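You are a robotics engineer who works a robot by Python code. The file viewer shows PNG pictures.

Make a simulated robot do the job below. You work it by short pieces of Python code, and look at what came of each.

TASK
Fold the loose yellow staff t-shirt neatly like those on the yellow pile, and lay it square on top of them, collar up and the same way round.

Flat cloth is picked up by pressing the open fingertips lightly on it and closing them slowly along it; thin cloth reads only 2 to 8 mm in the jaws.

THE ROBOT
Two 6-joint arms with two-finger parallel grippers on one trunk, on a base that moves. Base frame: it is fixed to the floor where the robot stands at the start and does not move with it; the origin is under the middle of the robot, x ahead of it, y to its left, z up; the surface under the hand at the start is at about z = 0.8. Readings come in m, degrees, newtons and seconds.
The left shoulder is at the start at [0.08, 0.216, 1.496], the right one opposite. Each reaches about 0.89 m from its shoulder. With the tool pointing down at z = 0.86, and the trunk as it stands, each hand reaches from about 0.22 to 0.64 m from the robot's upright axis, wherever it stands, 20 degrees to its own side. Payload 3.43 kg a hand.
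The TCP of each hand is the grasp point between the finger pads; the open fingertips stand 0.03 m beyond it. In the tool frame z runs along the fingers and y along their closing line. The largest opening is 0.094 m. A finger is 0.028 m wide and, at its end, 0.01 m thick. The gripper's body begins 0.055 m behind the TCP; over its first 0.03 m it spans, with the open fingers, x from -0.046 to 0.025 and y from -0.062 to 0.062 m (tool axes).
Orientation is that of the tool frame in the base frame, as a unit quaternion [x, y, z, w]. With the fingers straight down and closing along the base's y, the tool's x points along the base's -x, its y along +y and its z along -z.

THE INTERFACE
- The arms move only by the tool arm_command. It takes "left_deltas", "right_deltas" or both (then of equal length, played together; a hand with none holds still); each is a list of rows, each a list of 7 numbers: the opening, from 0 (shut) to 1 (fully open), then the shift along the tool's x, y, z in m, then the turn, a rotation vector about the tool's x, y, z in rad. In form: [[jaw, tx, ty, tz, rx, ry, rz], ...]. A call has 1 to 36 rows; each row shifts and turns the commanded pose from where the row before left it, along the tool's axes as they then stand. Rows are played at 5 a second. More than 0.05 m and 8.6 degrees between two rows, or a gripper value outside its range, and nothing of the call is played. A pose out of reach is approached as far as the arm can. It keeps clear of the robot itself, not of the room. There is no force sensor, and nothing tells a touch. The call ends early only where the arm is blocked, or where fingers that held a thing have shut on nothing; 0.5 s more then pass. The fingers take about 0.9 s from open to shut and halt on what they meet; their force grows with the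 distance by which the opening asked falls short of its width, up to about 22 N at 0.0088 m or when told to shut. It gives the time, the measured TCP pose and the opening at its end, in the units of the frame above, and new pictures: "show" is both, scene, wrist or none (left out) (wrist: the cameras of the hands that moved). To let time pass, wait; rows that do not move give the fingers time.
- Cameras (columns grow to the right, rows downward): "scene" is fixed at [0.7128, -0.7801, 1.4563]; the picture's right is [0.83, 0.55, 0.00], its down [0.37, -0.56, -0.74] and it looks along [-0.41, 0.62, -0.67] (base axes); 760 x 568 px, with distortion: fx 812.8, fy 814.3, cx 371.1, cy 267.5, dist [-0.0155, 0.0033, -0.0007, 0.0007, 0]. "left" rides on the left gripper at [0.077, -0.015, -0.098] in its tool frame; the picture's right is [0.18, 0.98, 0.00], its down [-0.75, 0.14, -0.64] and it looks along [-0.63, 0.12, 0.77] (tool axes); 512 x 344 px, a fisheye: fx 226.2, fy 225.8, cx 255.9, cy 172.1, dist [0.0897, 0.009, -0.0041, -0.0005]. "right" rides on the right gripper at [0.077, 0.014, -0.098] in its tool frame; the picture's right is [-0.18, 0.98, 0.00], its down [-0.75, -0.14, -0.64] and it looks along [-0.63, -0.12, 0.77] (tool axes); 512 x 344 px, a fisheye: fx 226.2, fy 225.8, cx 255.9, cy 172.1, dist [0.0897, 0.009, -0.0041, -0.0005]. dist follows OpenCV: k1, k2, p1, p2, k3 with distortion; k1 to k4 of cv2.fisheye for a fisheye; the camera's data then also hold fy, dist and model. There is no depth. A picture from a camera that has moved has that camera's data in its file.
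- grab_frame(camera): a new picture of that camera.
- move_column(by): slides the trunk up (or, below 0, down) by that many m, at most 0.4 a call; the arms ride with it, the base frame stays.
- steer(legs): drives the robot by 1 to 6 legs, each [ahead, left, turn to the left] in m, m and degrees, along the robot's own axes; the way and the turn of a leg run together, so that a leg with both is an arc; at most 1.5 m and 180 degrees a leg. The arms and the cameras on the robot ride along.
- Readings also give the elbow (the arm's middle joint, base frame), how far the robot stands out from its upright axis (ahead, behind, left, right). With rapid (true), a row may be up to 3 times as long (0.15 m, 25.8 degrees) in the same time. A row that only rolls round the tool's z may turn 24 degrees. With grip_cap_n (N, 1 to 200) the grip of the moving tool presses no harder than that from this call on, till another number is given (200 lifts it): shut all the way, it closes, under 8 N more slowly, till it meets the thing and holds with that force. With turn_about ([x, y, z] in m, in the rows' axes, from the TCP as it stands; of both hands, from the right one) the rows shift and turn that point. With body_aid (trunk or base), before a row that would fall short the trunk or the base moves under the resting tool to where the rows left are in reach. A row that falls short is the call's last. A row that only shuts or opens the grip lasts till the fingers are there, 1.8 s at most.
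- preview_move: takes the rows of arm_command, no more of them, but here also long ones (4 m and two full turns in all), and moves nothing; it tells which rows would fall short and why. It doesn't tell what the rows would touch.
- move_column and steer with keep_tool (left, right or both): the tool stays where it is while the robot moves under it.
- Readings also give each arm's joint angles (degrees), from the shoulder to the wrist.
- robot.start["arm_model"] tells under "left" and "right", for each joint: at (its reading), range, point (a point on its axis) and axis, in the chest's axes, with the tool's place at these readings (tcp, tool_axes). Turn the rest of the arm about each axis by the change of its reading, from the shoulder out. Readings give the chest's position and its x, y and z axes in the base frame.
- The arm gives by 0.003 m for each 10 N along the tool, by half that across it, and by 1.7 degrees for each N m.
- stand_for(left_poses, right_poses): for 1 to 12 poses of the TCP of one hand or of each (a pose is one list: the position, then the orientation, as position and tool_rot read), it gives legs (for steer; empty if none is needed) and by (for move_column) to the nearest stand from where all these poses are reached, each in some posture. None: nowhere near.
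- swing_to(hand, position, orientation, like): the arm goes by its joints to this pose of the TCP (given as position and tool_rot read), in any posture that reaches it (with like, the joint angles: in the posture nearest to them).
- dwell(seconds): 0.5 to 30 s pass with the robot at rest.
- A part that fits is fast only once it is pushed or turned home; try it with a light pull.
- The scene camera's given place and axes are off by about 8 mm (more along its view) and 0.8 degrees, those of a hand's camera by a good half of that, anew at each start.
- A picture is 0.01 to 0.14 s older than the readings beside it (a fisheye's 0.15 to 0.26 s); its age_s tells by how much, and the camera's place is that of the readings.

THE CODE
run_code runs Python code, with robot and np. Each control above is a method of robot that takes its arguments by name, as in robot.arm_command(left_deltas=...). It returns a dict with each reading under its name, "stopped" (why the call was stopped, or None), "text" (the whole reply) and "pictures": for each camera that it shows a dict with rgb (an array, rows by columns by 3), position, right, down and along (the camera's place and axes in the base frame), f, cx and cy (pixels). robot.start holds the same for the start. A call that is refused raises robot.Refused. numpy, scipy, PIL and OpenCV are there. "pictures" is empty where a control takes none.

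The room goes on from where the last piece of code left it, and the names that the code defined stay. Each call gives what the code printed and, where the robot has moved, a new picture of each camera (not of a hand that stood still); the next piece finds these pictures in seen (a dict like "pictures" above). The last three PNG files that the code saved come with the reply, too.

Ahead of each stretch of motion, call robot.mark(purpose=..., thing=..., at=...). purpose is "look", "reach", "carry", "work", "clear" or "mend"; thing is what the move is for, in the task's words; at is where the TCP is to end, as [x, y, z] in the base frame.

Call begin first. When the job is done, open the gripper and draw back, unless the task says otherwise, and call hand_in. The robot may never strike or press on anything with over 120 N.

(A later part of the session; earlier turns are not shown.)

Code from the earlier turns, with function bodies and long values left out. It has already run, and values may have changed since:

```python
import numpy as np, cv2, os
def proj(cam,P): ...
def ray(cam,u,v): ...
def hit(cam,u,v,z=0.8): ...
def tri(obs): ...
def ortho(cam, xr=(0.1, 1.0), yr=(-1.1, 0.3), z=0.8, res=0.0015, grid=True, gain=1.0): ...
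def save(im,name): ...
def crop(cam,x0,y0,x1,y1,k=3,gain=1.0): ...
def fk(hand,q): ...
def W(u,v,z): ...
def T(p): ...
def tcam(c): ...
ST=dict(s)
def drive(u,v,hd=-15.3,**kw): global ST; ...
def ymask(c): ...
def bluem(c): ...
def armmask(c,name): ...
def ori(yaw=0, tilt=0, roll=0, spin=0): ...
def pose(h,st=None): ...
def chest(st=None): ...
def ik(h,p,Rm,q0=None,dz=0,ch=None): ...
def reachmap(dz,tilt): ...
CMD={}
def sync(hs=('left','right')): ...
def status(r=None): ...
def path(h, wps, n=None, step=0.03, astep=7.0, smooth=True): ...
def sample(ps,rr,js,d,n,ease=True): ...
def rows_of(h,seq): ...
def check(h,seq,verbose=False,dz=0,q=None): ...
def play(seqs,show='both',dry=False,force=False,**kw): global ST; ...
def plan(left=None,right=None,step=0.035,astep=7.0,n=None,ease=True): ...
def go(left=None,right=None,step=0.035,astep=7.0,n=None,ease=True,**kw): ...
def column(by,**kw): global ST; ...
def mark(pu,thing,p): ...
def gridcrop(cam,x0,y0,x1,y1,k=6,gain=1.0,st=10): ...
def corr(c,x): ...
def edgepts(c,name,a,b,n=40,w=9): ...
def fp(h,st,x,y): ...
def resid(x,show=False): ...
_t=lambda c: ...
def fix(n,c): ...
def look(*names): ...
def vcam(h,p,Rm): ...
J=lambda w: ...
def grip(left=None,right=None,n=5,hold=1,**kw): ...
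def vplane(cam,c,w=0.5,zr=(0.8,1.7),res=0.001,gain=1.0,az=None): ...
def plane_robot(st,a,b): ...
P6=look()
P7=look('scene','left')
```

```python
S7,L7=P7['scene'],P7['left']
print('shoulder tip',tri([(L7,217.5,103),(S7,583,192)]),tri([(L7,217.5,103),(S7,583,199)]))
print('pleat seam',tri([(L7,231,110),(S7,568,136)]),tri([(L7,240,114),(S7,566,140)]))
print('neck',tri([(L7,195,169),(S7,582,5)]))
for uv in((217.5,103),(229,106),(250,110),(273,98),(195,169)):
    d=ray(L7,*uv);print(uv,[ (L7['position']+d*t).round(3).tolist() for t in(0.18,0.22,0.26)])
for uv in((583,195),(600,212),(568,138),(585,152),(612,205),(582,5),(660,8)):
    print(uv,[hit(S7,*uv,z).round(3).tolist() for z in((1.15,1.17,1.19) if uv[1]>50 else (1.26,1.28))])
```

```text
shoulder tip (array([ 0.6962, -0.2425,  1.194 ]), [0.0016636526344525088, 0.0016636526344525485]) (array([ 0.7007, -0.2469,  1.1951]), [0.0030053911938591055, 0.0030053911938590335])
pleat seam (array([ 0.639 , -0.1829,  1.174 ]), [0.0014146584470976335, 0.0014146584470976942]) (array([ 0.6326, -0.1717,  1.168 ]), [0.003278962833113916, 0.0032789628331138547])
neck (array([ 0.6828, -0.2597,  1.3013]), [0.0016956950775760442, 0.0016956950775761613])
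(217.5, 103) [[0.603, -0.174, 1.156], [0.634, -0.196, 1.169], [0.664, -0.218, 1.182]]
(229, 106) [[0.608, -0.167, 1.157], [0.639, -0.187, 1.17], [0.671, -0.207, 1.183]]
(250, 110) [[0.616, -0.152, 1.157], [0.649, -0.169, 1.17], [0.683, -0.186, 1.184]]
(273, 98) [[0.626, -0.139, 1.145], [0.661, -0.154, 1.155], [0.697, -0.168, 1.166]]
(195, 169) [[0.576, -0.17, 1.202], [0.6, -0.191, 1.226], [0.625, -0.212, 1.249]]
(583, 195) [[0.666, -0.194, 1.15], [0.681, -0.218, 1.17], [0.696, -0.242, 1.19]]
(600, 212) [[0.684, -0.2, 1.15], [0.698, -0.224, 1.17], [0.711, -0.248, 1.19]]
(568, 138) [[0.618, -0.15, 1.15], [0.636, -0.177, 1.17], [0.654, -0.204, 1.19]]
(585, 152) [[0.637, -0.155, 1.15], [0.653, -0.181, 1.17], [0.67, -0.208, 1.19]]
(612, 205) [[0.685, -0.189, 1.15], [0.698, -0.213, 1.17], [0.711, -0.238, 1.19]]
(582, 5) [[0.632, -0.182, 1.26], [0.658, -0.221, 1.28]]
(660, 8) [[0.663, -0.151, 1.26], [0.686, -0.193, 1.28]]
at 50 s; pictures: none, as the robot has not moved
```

```python
def links(h,q,ch=None,dz=0):
    c,A=ch or chest();c=c+[0,0,dz];p,Rm,pts=fk(h,q)
    w=lambda a:c+A@a
    return [w(pts[1]),w(pts[3]),w(pts[5]),w(p-0.06*Rm[:,2]),w(p+Rm@[0.077,0,-0.098]),w(p+0.03*Rm[:,2])]
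def segd(a,b,c,d):
    t=np.linspace(0,1,15)[:,None];return np.linalg.norm((a+t*(b-a))[:,None]-(c+t*(d-c))[None],axis=-1).min()
def clear(seq,ch=None,dz=0,q=None,verbose=True):
    q=dict(q or {h:ST[h+'_joint angles'] for h in('left','right')});n=len(next(iter(seq.values())));best=(9,);low=9;col=9;mxe=0
    rad=[0.055,0.045,0.055,0.025,0.02];c=(ch or chest())[0]
    for i in range(n):
        Ls={}
        for h in q:
            if h in seq: q[h],e=ik(h,seq[h][i][0],seq[h][i][1],q[h],dz,ch);mxe=max(mxe,e)
            k=links(h,q[h],ch,dz);Ls[h]=[(k[0],k[1]),(k[1],k[2]),(k[2],k[3]),(k[3],k[4]),(k[3],k[5])]
            for j,rr in((1,.055),(2,.05),(4,.022)):
                if k[j][0]>0.24: low=min(low,k[j][2]-rr)
            for j in(1,2,3,4): col=min(col,np.linalg.norm(k[j][:2]-c[:2]))
        for a in range(5):
            for b in range(5):
                d=segd(*Ls['left'][a],*Ls['right'][b])-rad[a]-rad[b]
                if d<best[0]: best=(round(d,3),i,a,b)
    if verbose: print('arm gap',best,'lowest',round(low,3),'to column',round(col,3),'ik err',round(mxe,1),{h:np.round(v) for h,v in q.items()})
    return q
seq=plan(left=[((0.505,-0.15,1.175),ori(-8,90),1),((0.50,-0.19,1.185),ori(14,94),1)],right=[((0.665,-0.15,1.54),ori(-32,82),0),((0.655,-0.135,1.545),ori(-72,86),0)],astep=5)
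clear(seq);play(seq,dry=True)
```

```text
arm gap (np.float64(0.012), 7, 2, 0) lowest 1.075 to column 0.197 ik err 0.1 {'left': array([-54.,   7.,   0., 114., -82., -69.,  59.]), 'right': array([ -40.,   98.,    0.,   12.,  -94., -112.,   70.])}
left rows 18 bad 0 max joint step 9.8 end [-54.   7.   0. 114. -82. -69.  59.]
right rows 18 bad 0 max joint step 16.1 end [ -40.   98.    0.   12.  -94. -112.   70.]
at 50 s; pictures: none, as the robot has not moved
```

```python
seq=plan(left=[((0.505,-0.125,1.14),ori(-12,92),1),((0.495,-0.19,1.17),ori(14,97),1)],right=[((0.675,-0.165,1.545),ori(-32,82),0),((0.64,-0.155,1.545),ori(-70,87),0)],astep=5)
q=clear(seq)
print(robot.preview_move(right_deltas=rows_of('right',seq['right']),left_deltas=rows_of('left',seq['left']))['text'])
```

```text
arm gap (np.float64(0.065), 6, 2, 0) lowest 1.037 to column 0.199 ik err 0.0 {'left': array([-55.,   5.,   0., 111., -87., -68.,  65.]), 'right': array([ -40.,   82.,    0.,   47., -100., -107.,   50.])}
every row is in reach
at 50 s; pictures: scene
```

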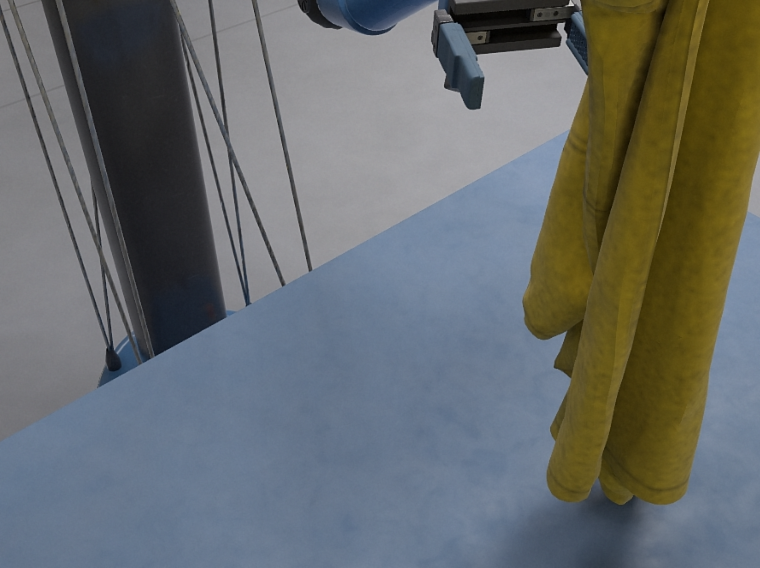

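```python
mark('reach','other shoulder of the loose t-shirt',(0.495,-0.19,1.17))
r=play(seq)
```

```text
left rows 17 bad 0 max joint step 10.7 end [-55.   5.   0. 111. -87. -68.  65.]
right rows 17 bad 0 max joint step 7.1 end [ -40.   82.    0.   47. -100. -107.   50.]
left [ 0.4941 -0.1898  1.1699] err [-0.9  0.2 -0.1] z-axis [0.96 0.24 0.12] open 0.0939 [-54.7, 5.0, 0.0, 111.2, -86.9, -67.8, 64.5]
right [ 0.6381 -0.1543  1.5449] err [-1.9  0.7 -0.1] z-axis [ 0.34 -0.94 -0.05] open 0.0042 [-40.0, 82.1, 0.0, 47.3, -100.6, -107.3, 49.4]
t 53.7 chest [ 0.003 -0.152  1.396]
at 54 s; pictures: scene, right, left
```

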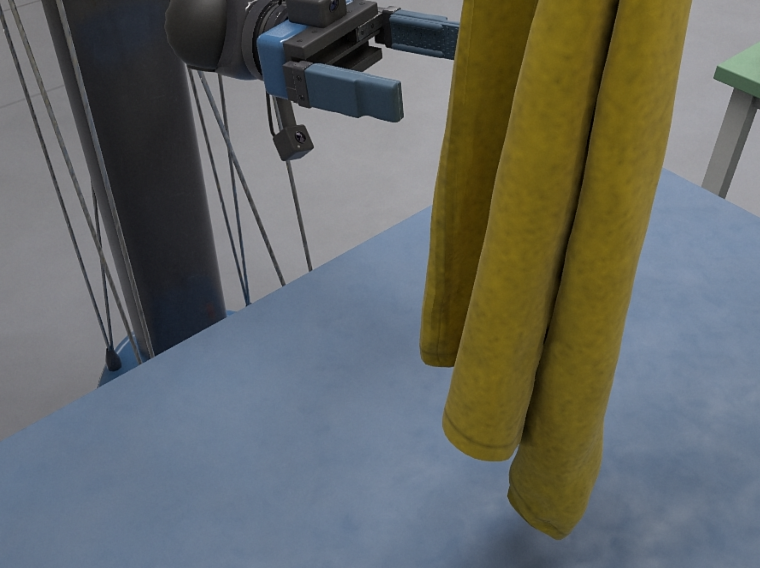

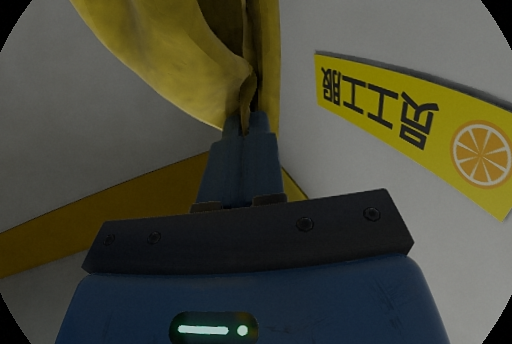

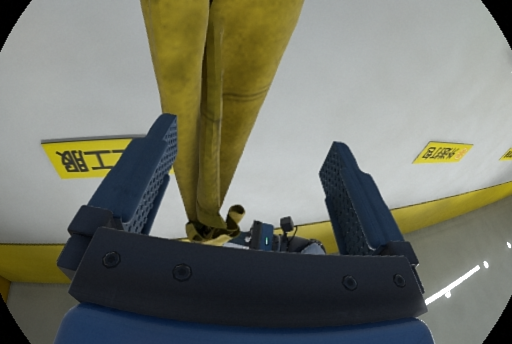

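```python
P8=look('scene','left')
save(np.hstack([vplane(P8['left'],(0.62,-0.19),w=0.36,zr=(1.0,1.5),res=0.0005,gain=1.3),vplane(P8['scene'],(0.62,-0.19),w=0.3,zr=(0.9,1.4),res=0.0005,gain=1.5)]),'a.png')
save(gridcrop(P8['left'],160,20,340,250,5,1.5,10),'b.png')
save(gridcrop(P8['scene'],440,0,700,350,3,1.7,20),'c.png')
```

```text
at 56 s; pictures: a.png, b.png, c.png
```

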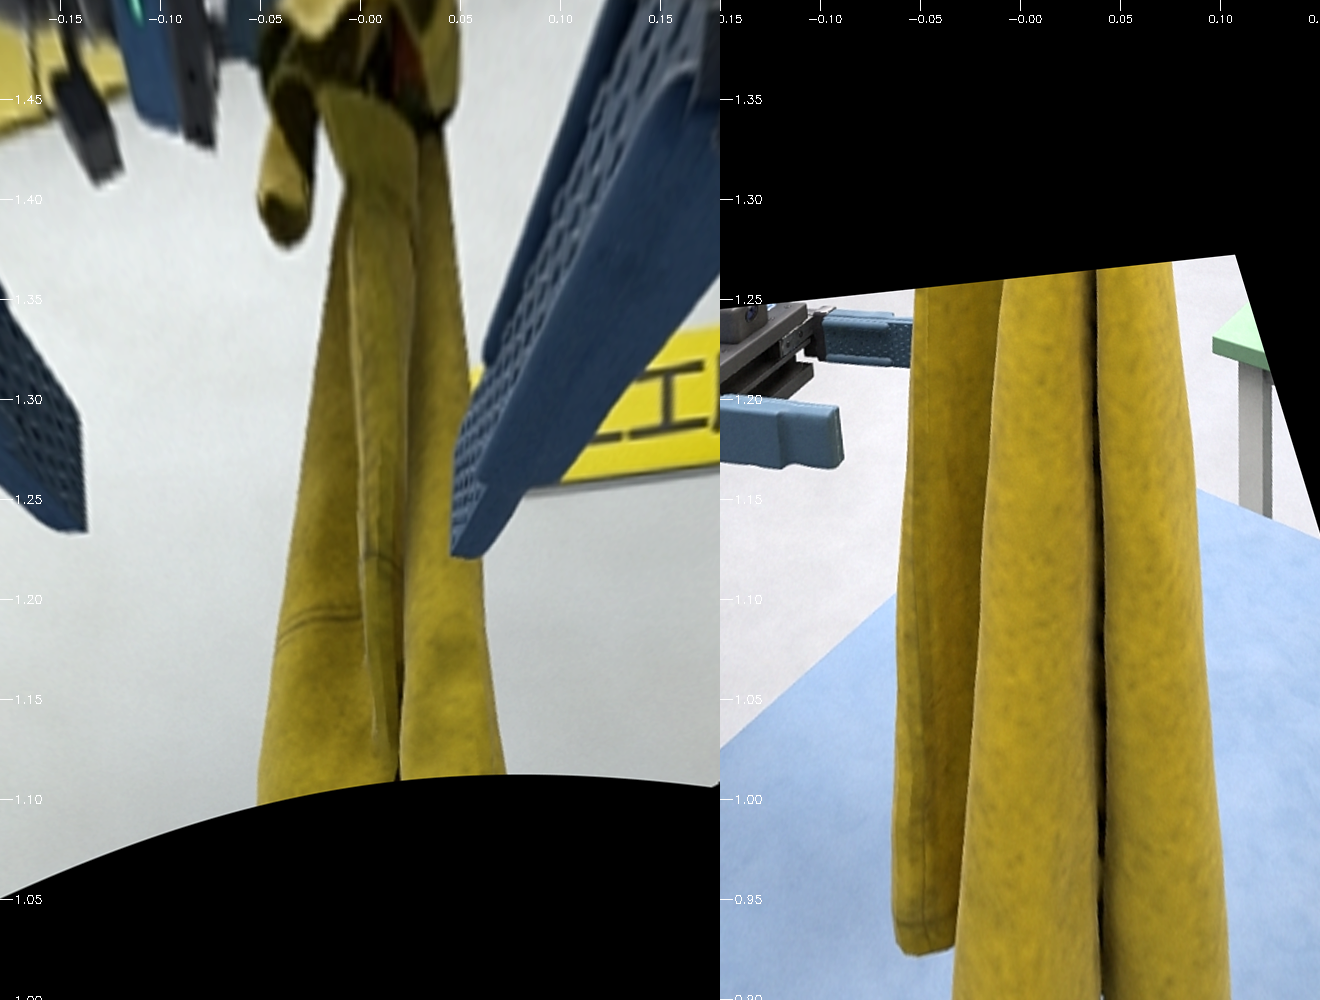

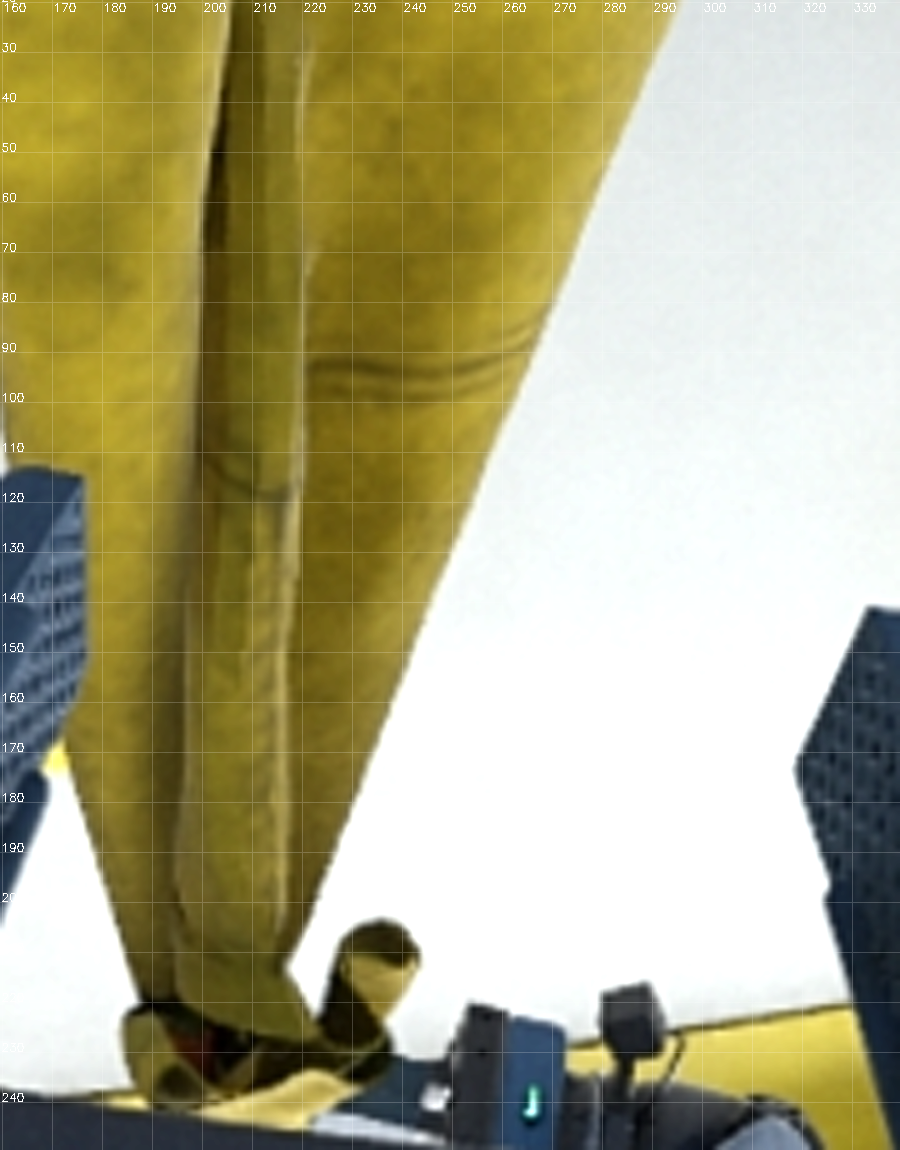

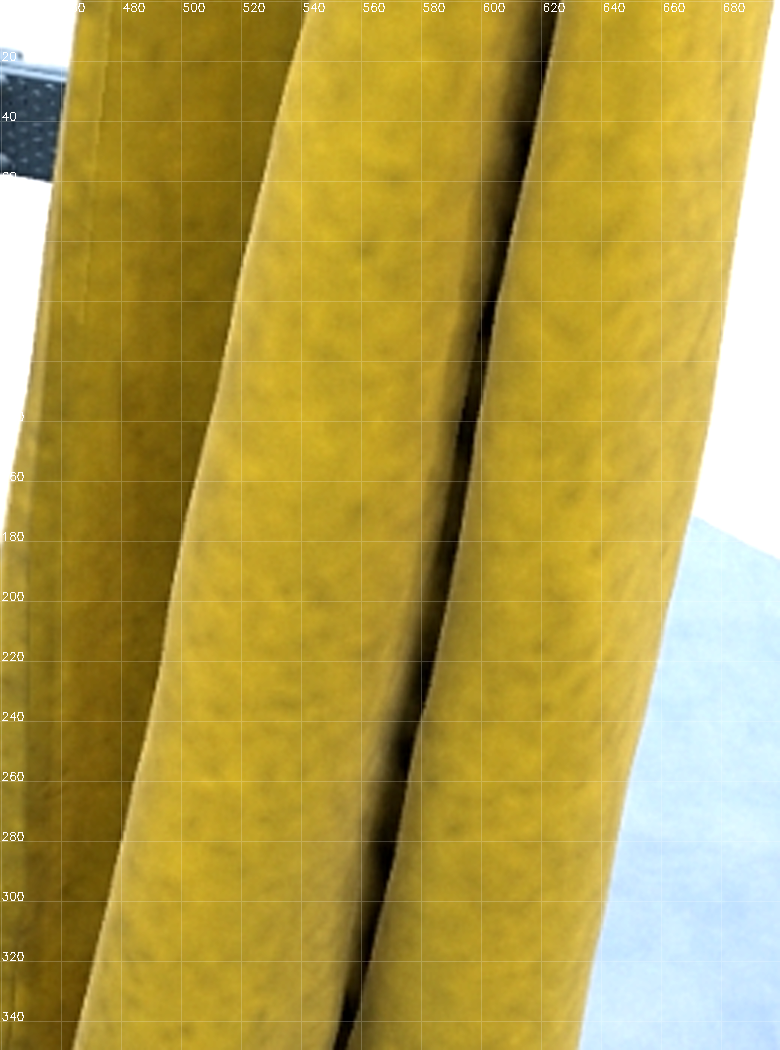

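```python
S8,L8=P8['scene'],P8['left']
def topview(obs,z0):
    # silhouettes as near-vertical lines: plane through two pixels, cut at height z0
    im=np.full((700,700,3),255,np.uint8);f=lambda p:(int(350-(p[1]+0.19)*3000),int(350-(p[0]-0.62)*3000))
    for x in np.arange(0.52,0.74,0.02): cv2.line(im,f((x,0)),f((x,-0.4)),(225,225,225),1);cv2.putText(im,'%.2f'%x,(0,f((x,0))[1]),0,0.4,(0,0,0),1)
    for y in np.arange(-0.3,-0.07,0.02): cv2.line(im,f((0.4,y)),f((0.9,y)),(225,225,225),1);cv2.putText(im,'%.2f'%y,(f((0,y))[0],12),0,0.4,(0,0,0),1)
    for c,a,b,col,lab in obs:
        n=np.cross(ray(c,*a),ray(c,*b));d=n@c['position']-n[2]*z0;nn=n[:2]/np.linalg.norm(n[:2]);d/=np.linalg.norm(n[:2])
        c0=np.array([0.62,-0.19]);p=c0+nn*(d-nn@c0);t=np.array([-nn[1],nn[0]]);t*=np.sign(t@(c0-c['position'][:2]))
        cv2.line(im,f(p-t*.2),f(p+t*.2),col,1);cv2.putText(im,lab,f(p+t*0.08),0,0.45,col,1)
    return im
rd,bl=(255,0,0),(0,0,255)
save(topview([(L8,(160,100),(172,165),rd,'B out'),(L8,(199,90),(197,130),rd,'B in'),(L8,(219,100),(217,140),rd,'edge L'),(L8,(210,100),(208,140),(0,150,0),'seam'),(L8,(268,85),(244,143),rd,'pleat'),
 (S8,(464,0),(452,100),bl,'B'),(S8,(541,0),(517,100),bl,'f2'),(S8,(697,0),(681,100),bl,'far')],1.215),'a.png')
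d=ray(L8,211,118);print([(L8['position']+d*t).round(3).tolist() for t in(0.2,0.22,0.24,0.26,0.28)])
d=ray(L8,245,97);print([(L8['position']+d*t).round(3).tolist() for t in(0.2,0.22,0.24,0.26,0.28)])
d=ray(L8,205,210);print([(L8['position']+d*t).round(3).tolist() for t in(0.26,0.28,0.30,0.32,0.34)])
```

```text
[[0.588, -0.202, 1.199], [0.604, -0.2, 1.21], [0.62, -0.199, 1.222], [0.637, -0.197, 1.233], [0.653, -0.195, 1.245]]
[[0.594, -0.174, 1.181], [0.611, -0.169, 1.19], [0.627, -0.164, 1.2], [0.644, -0.16, 1.209], [0.661, -0.155, 1.219]]
[[0.562, -0.207, 1.305], [0.573, -0.206, 1.322], [0.583, -0.205, 1.339], [0.594, -0.204, 1.356], [0.604, -0.203, 1.373]]
at 56 s; pictures: a.png
```

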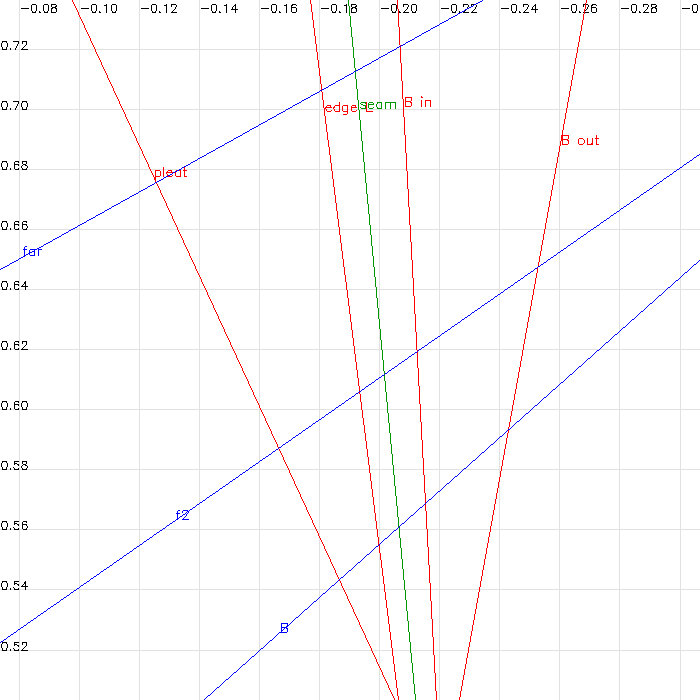

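```python
mark('reach','other shoulder of the loose t-shirt',(0.54,-0.194,1.222))
r=go(left=[((0.535,-0.194,1.222),ori(2,90),J(0.036))],step=0.02,astep=4)
P9=look('scene','left')
save(gridcrop(P9['left'],150,0,350,200,5,1.5,10),'a.png')
```

```text
left rows 5 bad 0 max joint step 7.1 end [-47.   9.   0. 121. -61. -60.  42.]
left [ 0.5349 -0.1943  1.2215] err [-0.1 -0.3 -0.5] z-axis [1.   0.03 0.  ] open 0.0365 [-47.0, 9.4, 0.0, 121.0, -60.6, -59.9, 41.9]
right [ 0.6385 -0.1553  1.5449] err [-1.5 -0.3 -0.1] z-axis [ 0.34 -0.94 -0.05] open 0.0042 [-39.9, 82.0, 0.0, 47.6, -100.6, -107.2, 49.2]
t 57.1 chest [ 0.003 -0.152  1.396]
at 57 s; pictures: scene, left, a.png
```

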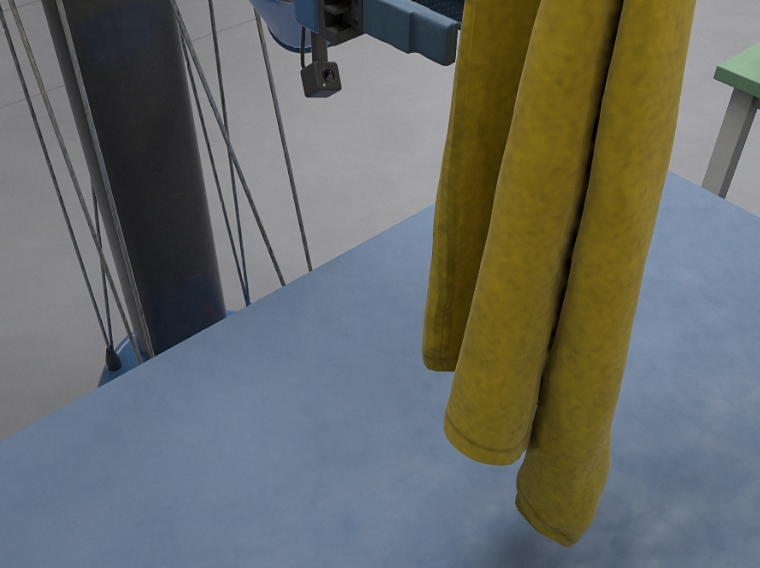

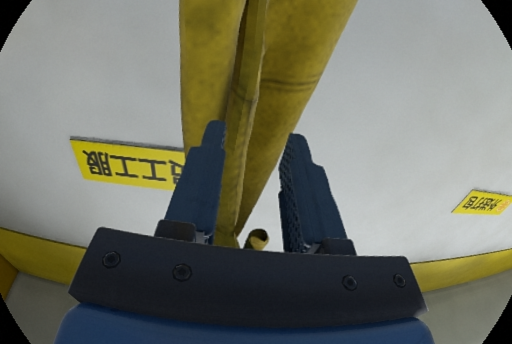

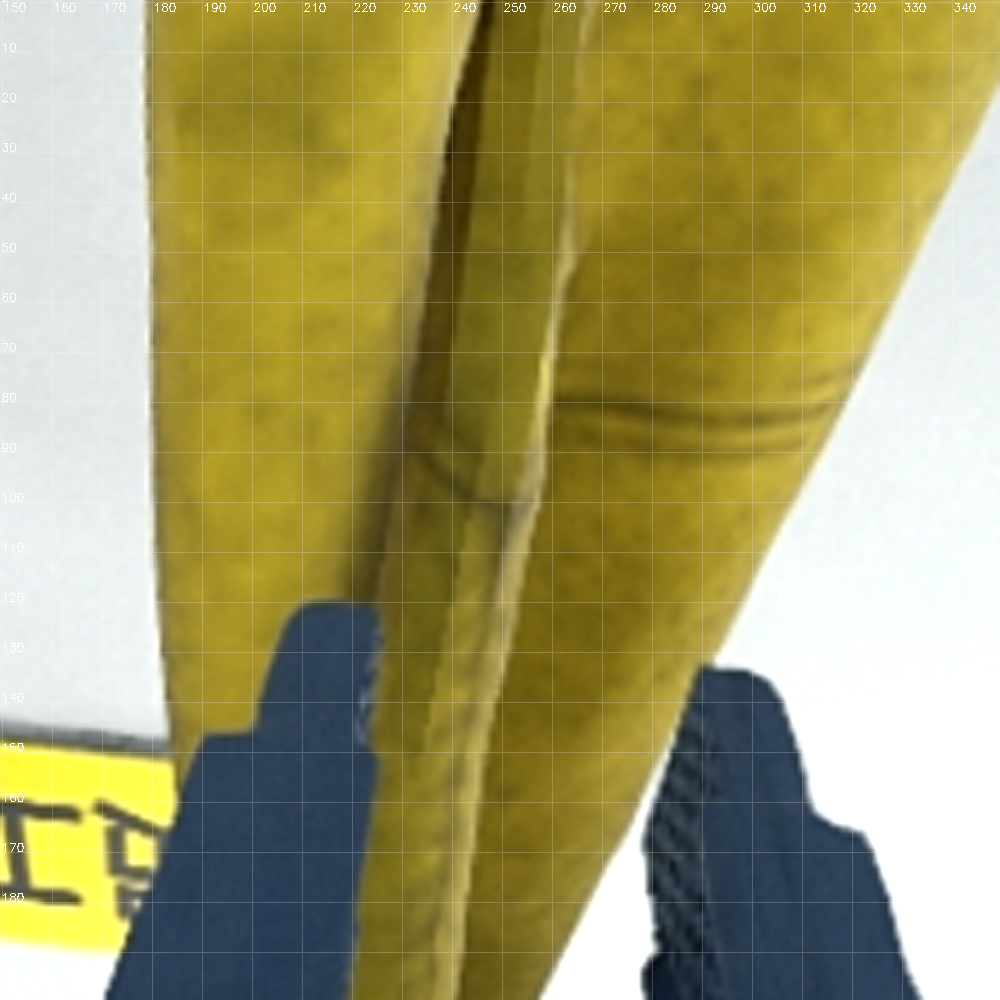

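```python
L9=P9['left']
print('tip',tri([(L8,213,118.5),(L9,249,101)]))
print('pleat',tri([(L8,245,95),(L9,295,84.5)]))
for uv in((249,101),(233,90),(226,120),(252,120)):
    d=ray(L9,*uv);print(uv,[(L9['position']+d*t).round(3).tolist() for t in(0.16,0.175,0.19,0.205)])
```

```text
tip (array([ 0.5999, -0.1986,  1.2081]), [0.00032020876400923315, 0.00032020876400918073])
pleat (array([ 0.6299, -0.1628,  1.1988]), [0.0012391066855576224, 0.0012391066855577783])
(249, 101) [[0.598, -0.198, 1.207], [0.612, -0.197, 1.213], [0.626, -0.196, 1.219], [0.639, -0.195, 1.224]]
(233, 90) [[0.601, -0.21, 1.202], [0.615, -0.21, 1.207], [0.629, -0.21, 1.213], [0.643, -0.21, 1.218]]
(226, 120) [[0.592, -0.212, 1.221], [0.605, -0.212, 1.228], [0.618, -0.213, 1.235], [0.632, -0.213, 1.243]]
(252, 120) [[0.592, -0.194, 1.219], [0.606, -0.193, 1.225], [0.619, -0.191, 1.232], [0.632, -0.19, 1.239]]
at 57 s; pictures: none, as the robot has not moved
```

```python
mark('reach','other shoulder of the loose t-shirt',(0.597,-0.194,1.221))
r=go(left=[((0.597,-0.1935,1.221),ori(0,90),J(0.036))],n=6)
P10=look('scene','left')
save(gridcrop(P10['left'],150,20,370,240,5,1.8,10),'a.png')
```

```text
left rows 6 bad 0 max joint step 1.6 end [-40.  15.   0. 113. -54. -53.  39.]
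left [ 0.5974 -0.1937  1.221 ] err [ 0.4 -0.2  0. ] z-axis [ 1.   -0.   -0.01] open 0.0365 [-39.7, 14.9, 0.0, 113.2, -53.1, -52.9, 39.0]
right [ 0.6384 -0.1552  1.545 ] err [-1.6 -0.2  0. ] z-axis [ 0.34 -0.94 -0.05] open 0.0042 [-39.9, 82.0, 0.0, 47.6, -100.6, -107.2, 49.2]
t 58.7 chest [ 0.003 -0.152  1.396]
at 59 s; pictures: scene, left, a.png
```

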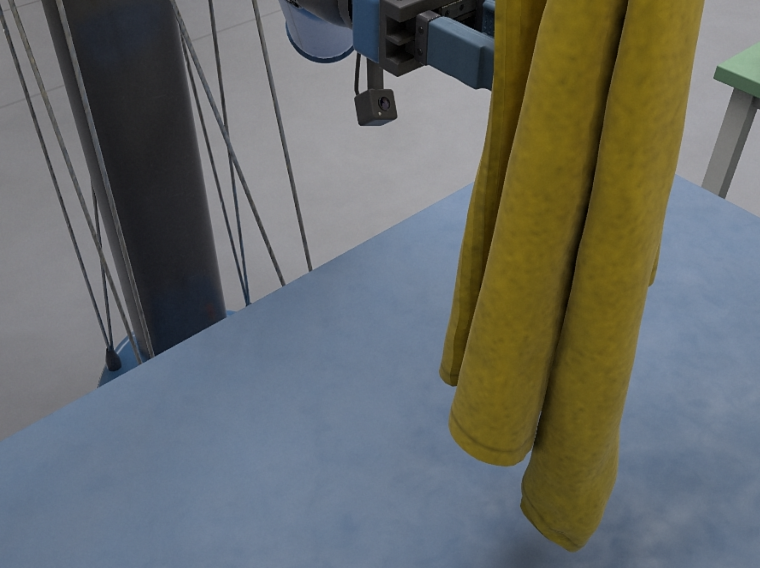

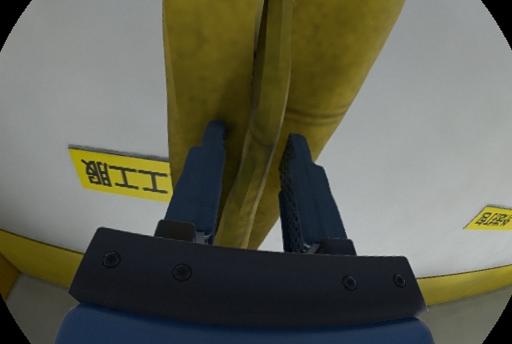

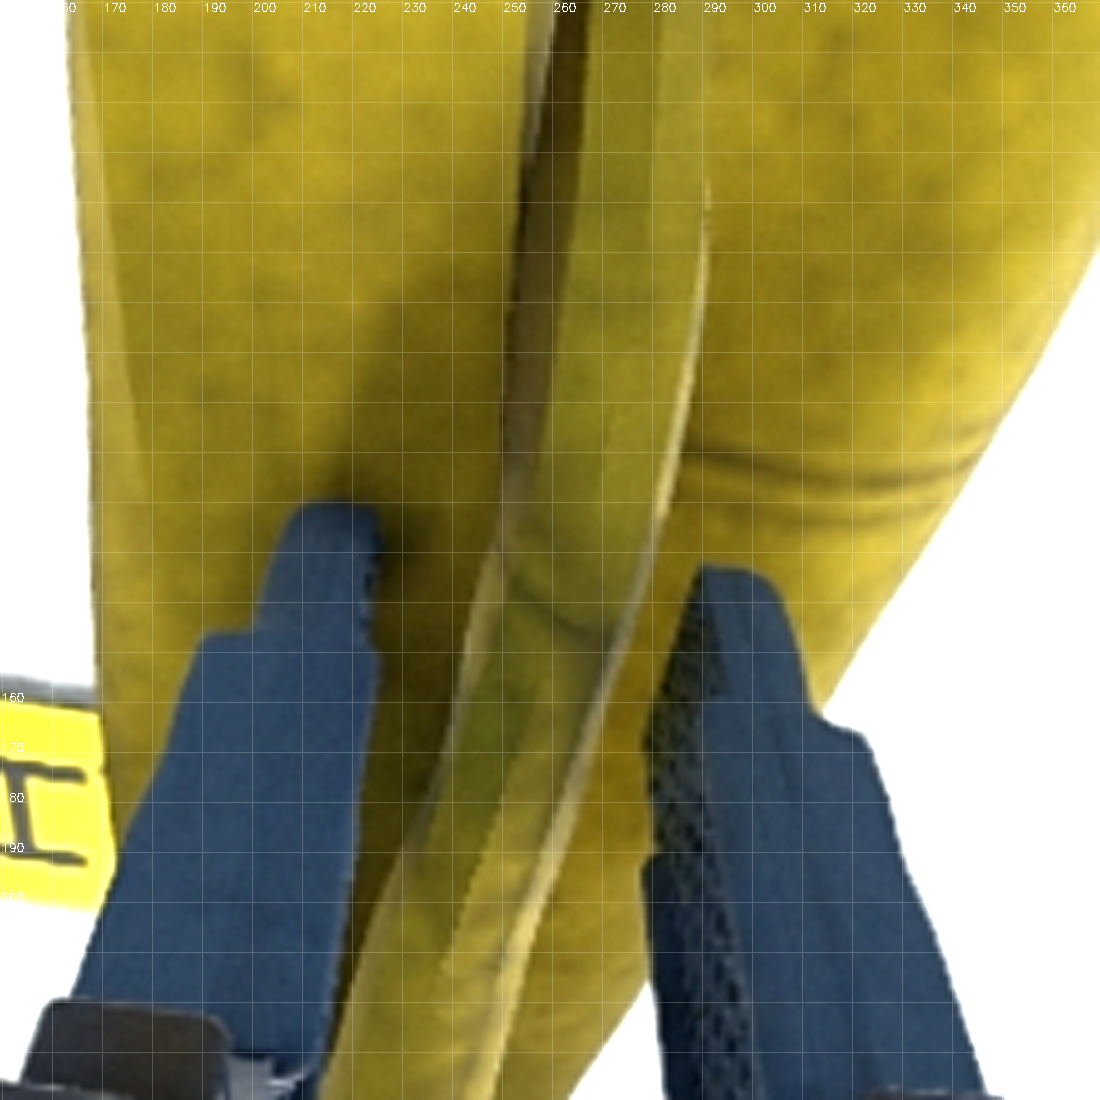

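```python
L10=P10['left'];print(hit(L10,268,146,1.208),hit(L10,268,146,1.211))
mark('work','other shoulder of the loose t-shirt',(0.599,-0.207,1.221))
p,Rm,j=CMD['left']
seq={'left':[(p+np.array([0.002,-0.0135,0])*t,Rm,j*(1-t)) for t in(0.25,0.5,0.75,1,1,1)]}
r=play(seq)
P11=look('left')
save(gridcrop(P11['left'],150,20,370,240,5,1.8,10),'a.png')
```

```text
[ 0.609  -0.1885  1.208 ] [ 0.6137 -0.1877  1.211 ]
left rows 6 bad 0 max joint step 0.9 end [-41.  16.   0. 111. -55. -53.  41.]
left [ 0.5989 -0.2069  1.2207] err [-0.1  0.1 -0.3] z-axis [ 1. -0. -0.] open 0.0072 [-40.9, 16.2, 0.0, 111.3, -54.7, -53.4, 40.3]
right [ 0.6384 -0.1553  1.545 ] err [-1.6 -0.3  0. ] z-axis [ 0.34 -0.94 -0.05] open 0.0042 [-39.9, 82.0, 0.0, 47.6, -100.6, -107.2, 49.2]
t 60.7 chest [ 0.003 -0.152  1.396]
at 61 s; pictures: scene, left, a.png
```

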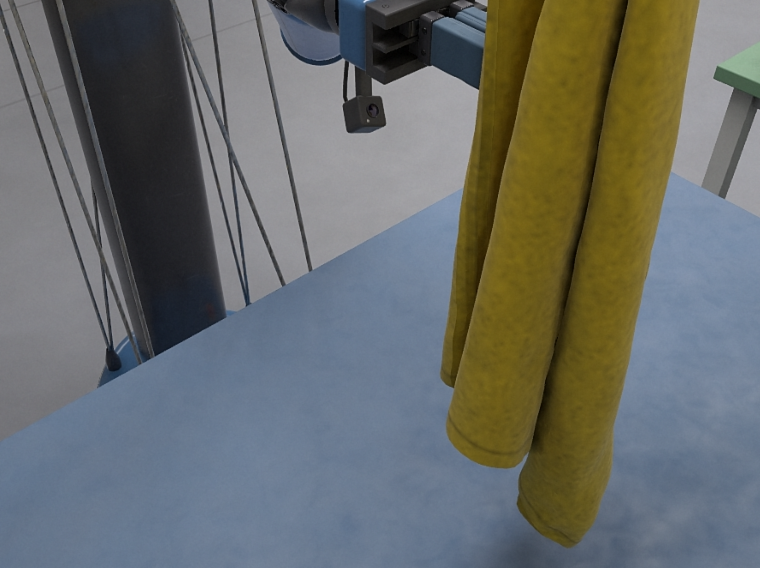

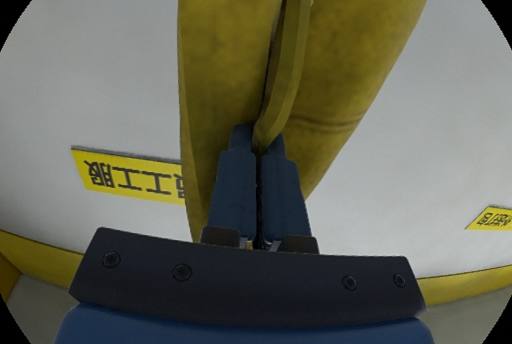

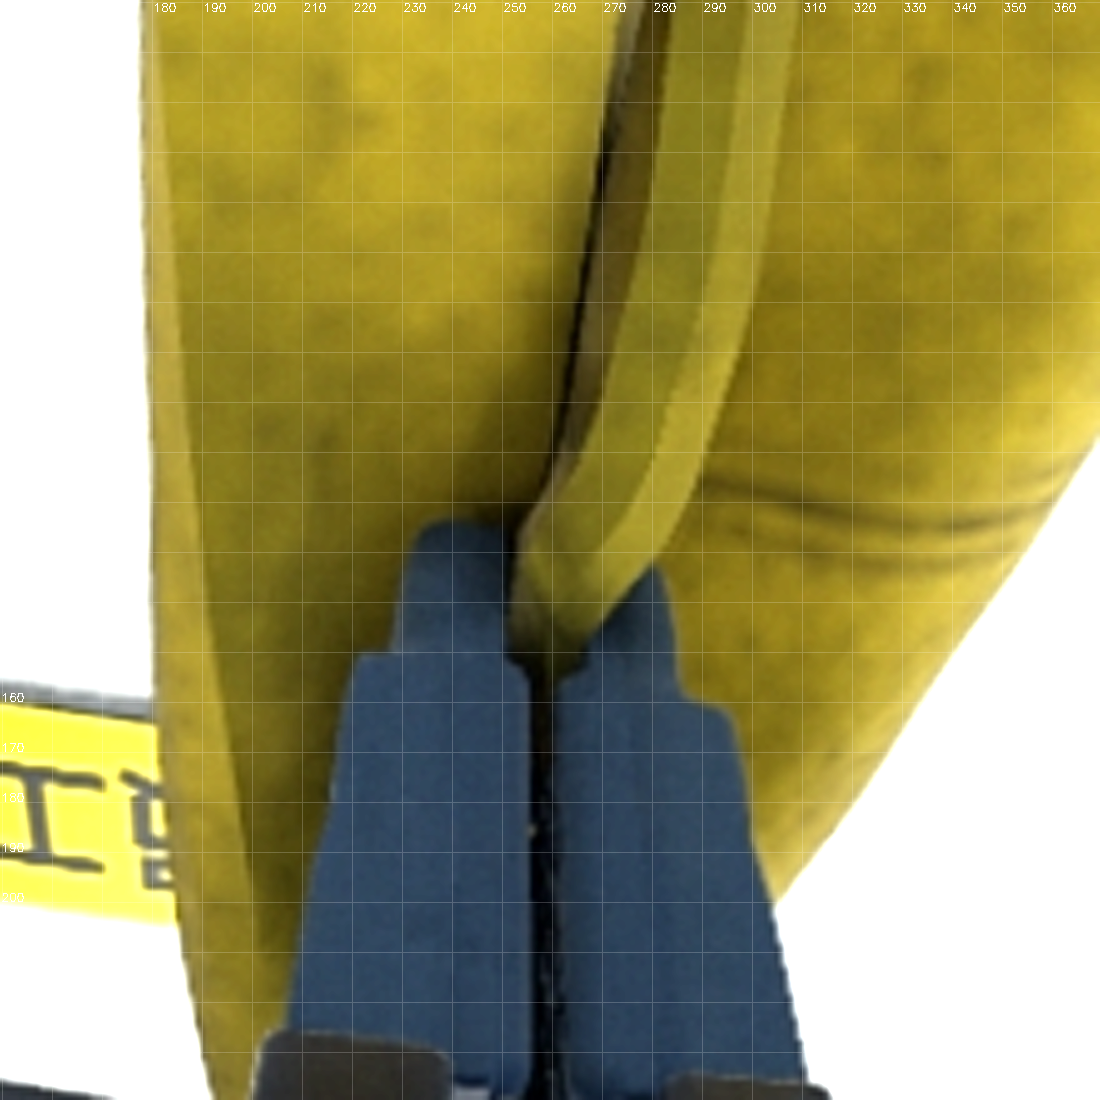

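```python
hold=lambda e:e[0]+0.02*e[1][:,2]
print(np.linalg.norm(hold(CMD['left'])-hold(CMD['right'])))
seq=plan(left=[((0.595,-0.165,1.24),ori(8,90,0,-20),0),((0.59,-0.095,1.33),ori(20,88,0,-55),0),((0.61,-0.07,1.47),ori(35,85,0,-90),0)],
         right=[((0.69,-0.21,1.54),ori(-30,82),0),((0.75,-0.28,1.515),ori(5,76),0),((0.797,-0.335,1.475),ori(35,72),0)],astep=5,step=0.03)
print([round(float(np.linalg.norm(hold(a)-hold(b))),3) for a,b in zip(seq['left'],seq['right'])])
clear(seq);play(seq,dry=True)
```

```text
0.3258492706808599
[0.326, 0.325, 0.323, 0.322, 0.32, 0.319, 0.317, 0.317, 0.316, 0.315, 0.312, 0.31, 0.308, 0.307, 0.307, 0.308, 0.308, 0.309, 0.31, 0.312, 0.314, 0.318, 0.322, 0.324]
arm gap (np.float64(-0.074), 9, 2, 0) lowest 1.041 to column 0.222 ik err 0.0 {'left': array([-35.,  51.,   0., 111., -69., -89., -73.]), 'right': array([  8.,  68.,   0.,  77.,  41., -82., -23.])}
left rows 24 bad 0 max joint step 6.9 end [-35.  51.   0. 111. -69. -89. -73.]
right rows 24 bad 0 max joint step 8.0 end [  8.  68.   0.  77.  41. -82. -23.]
at 61 s; pictures: none, as the robot has not moved
```

```python
seq=plan(left=[((0.67,-0.185,1.245),ori(6,88,0,-15),0),((0.665,-0.115,1.33),ori(18,85,0,-52),0),((0.63,-0.07,1.47),ori(35,85,0,-90),0)],
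         right=[((0.755,-0.235,1.55),ori(-38,84),0),((0.815,-0.315,1.52),ori(0,76),0),((0.817,-0.335,1.475),ori(35,72),0)],astep=5,step=0.03)
print([round(float(np.linalg.norm(hold(a)-hold(b))),3) for a,b in zip(seq['left'],seq['right'])])
clear(seq);play(seq,dry=True)
print(robot.preview_move(right_deltas=rows_of('right',seq['right']),left_deltas=rows_of('left',seq['left']))['text'])
```

```text
[0.326, 0.326, 0.325, 0.323, 0.322, 0.321, 0.321, 0.321, 0.32, 0.32, 0.319, 0.319, 0.319, 0.319, 0.317, 0.314, 0.312, 0.311, 0.311, 0.312, 0.314, 0.317, 0.322, 0.324]
arm gap (np.float64(-0.03), 9, 2, 0) lowest 1.033 to column 0.225 ik err 0.0 {'left': array([-33.,  52.,   0., 107., -68., -87., -71.]), 'right': array([  8.,  71.,   0.,  71.,  41., -79., -25.])}
left rows 24 bad 0 max joint step 6.1 end [-33.  52.   0. 107. -68. -87. -71.]
right rows 24 bad 0 max joint step 7.8 end [  8.  71.   0.  71.  41. -79. -25.]
left hand would fall short: row 9 (row 9: the arm would meet the other arm; short by 0.006 m and 3.0 degrees; the last pose is in reach with the trunk moved by -0.35 m; with body_aid the robot looks for a place from which the rows are in reach)
right hand would fall short: row 9 (row 9: the arm would meet the other arm; short by 0.009 m and 3.0 degrees; another posture of the arm reaches the last pose; with body_aid the robot looks for a place from which the rows are in reach)
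at 62 s; pictures: scene
```

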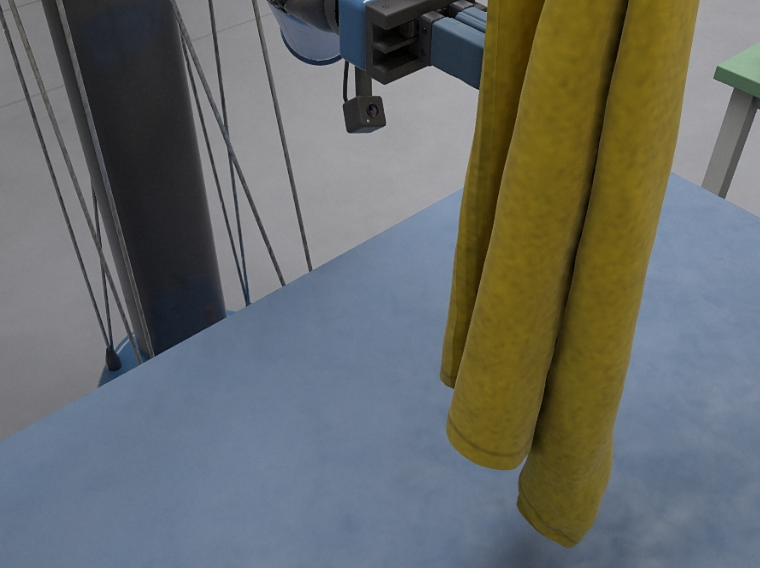

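```python
for y1,y2,z1,z2 in((-20,0,1.235,1.31),(-28,-8,1.24,1.31),(-25,-12,1.23,1.29)):
    seq=plan(left=[((0.69,-0.175,z1),ori(y1,92,0,-15),0),((0.69,-0.115,z2),ori(y2,90,0,-50),0),((0.63,-0.07,1.47),ori(35,85,0,-90),0)],
         right=[((0.755,-0.24,z1+0.31),ori(-38,84),0),((0.815,-0.32,z2+0.21),ori(2,76),0),((0.817,-0.335,1.475),ori(35,72),0)],astep=5,step=0.03)
    d=[float(np.linalg.norm(hold(a)-hold(b))) for a,b in zip(seq['left'],seq['right'])];print(len(d),min(d),max(d))
    clear(seq)
```

```text
26 0.3042036420069366 0.32484779886200577
arm gap (np.float64(0.043), 3, 2, 0) lowest 1.019 to column 0.227 ik err 0.0 {'left': array([-33.,  52.,   0., 107., -68., -87., -71.]), 'right': array([  8.,  71.,   0.,  71.,  41., -79., -25.])}
27 0.3029852055549019 0.32572072418343484
arm gap (np.float64(0.048), 2, 2, 0) lowest 1.019 to column 0.227 ik err 0.0 {'left': array([-33.,  52.,   0., 107., -68., -87., -71.]), 'right': array([  8.,  71.,   0.,  71.,  41., -79., -25.])}
28 0.303313117009454 0.3248623595430476
arm gap (np.float64(0.046), 2, 2, 0) lowest 1.017 to column 0.227 ik err 0.0 {'left': array([-33.,  52.,   0., 107., -68., -87., -71.]), 'right': array([  8.,  71.,   0.,  71.,  41., -79., -25.])}
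at 62 s; pictures: none, as the robot has not moved
```

```python
y1,y2,z1,z2=(-20,0,1.235,1.31)
seq=plan(left=[((0.69,-0.175,z1),ori(y1,92,0,-15),0),((0.69,-0.115,z2),ori(y2,90,0,-50),0),((0.63,-0.07,1.47),ori(35,85,0,-90),0)],
     right=[((0.755,-0.24,z1+0.31),ori(-38,84),0),((0.815,-0.32,z2+0.21),ori(2,76),0),((0.817,-0.335,1.475),ori(35,72),0)],astep=5,step=0.03)
def prev(seq):
    t=robot.preview_move(**{h+'_deltas':rows_of(h,q[:36]) for h,q in seq.items()})['text'];print(t);return t.startswith('every row')
if prev(seq):
    mark('work','loose yellow t-shirt',(0.63,-0.07,1.47))
    r=play(seq)
```

```text
every row is in reach
left rows 26 bad 0 max joint step 10.2 end [-33.  52.   0. 107. -68. -87. -71.]
right rows 26 bad 0 max joint step 8.0 end [  8.  71.   0.  71.  41. -79. -25.]
left [ 0.6304 -0.0703  1.4694] err [ 0.4 -0.3 -0.6] z-axis [ 0.82  0.57 -0.09] open 0.0065 [-33.4, 52.3, 0.0, 107.3, -68.0, -87.6, -71.2]
right [ 0.8161 -0.3352  1.4745] err [-0.9 -0.2 -0.5] z-axis [ 0.78  0.55 -0.31] open 0.0042 [7.7, 70.7, 0.0, 71.3, 41.1, -79.4, -25.1]
t 67.5 chest [ 0.003 -0.152  1.396]
at 68 s; pictures: scene, right, left
```

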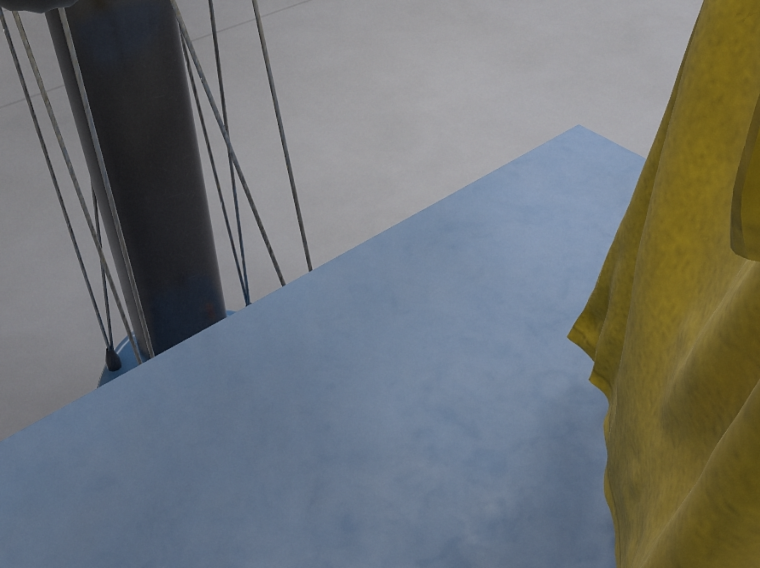

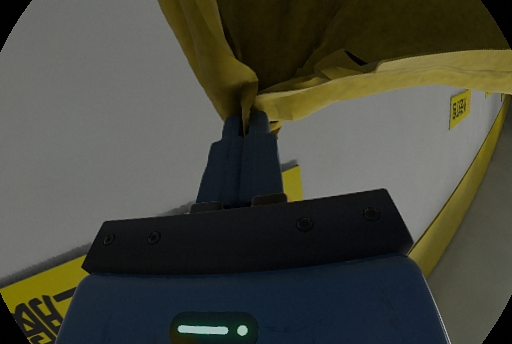

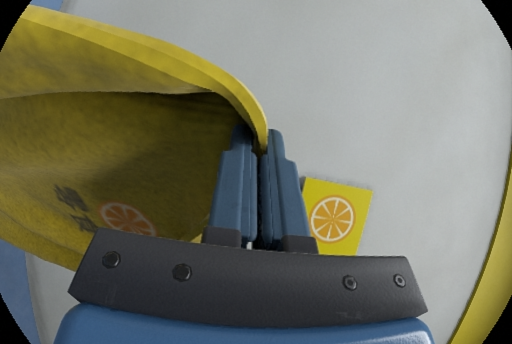

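```python
P12=look()
save(np.rot90(crop(P12['left'],0,0,320,300,3,1.4),1).copy(),'a.png')
save(crop(P12['right'],130,0,512,200,3,2.5)[::-1,::-1].copy(),'b.png')
save(crop(P12['scene'],400,0,760,568,1.5,1.4),'c.png')
```

```text
at 70 s; pictures: a.png, b.png, c.png
```

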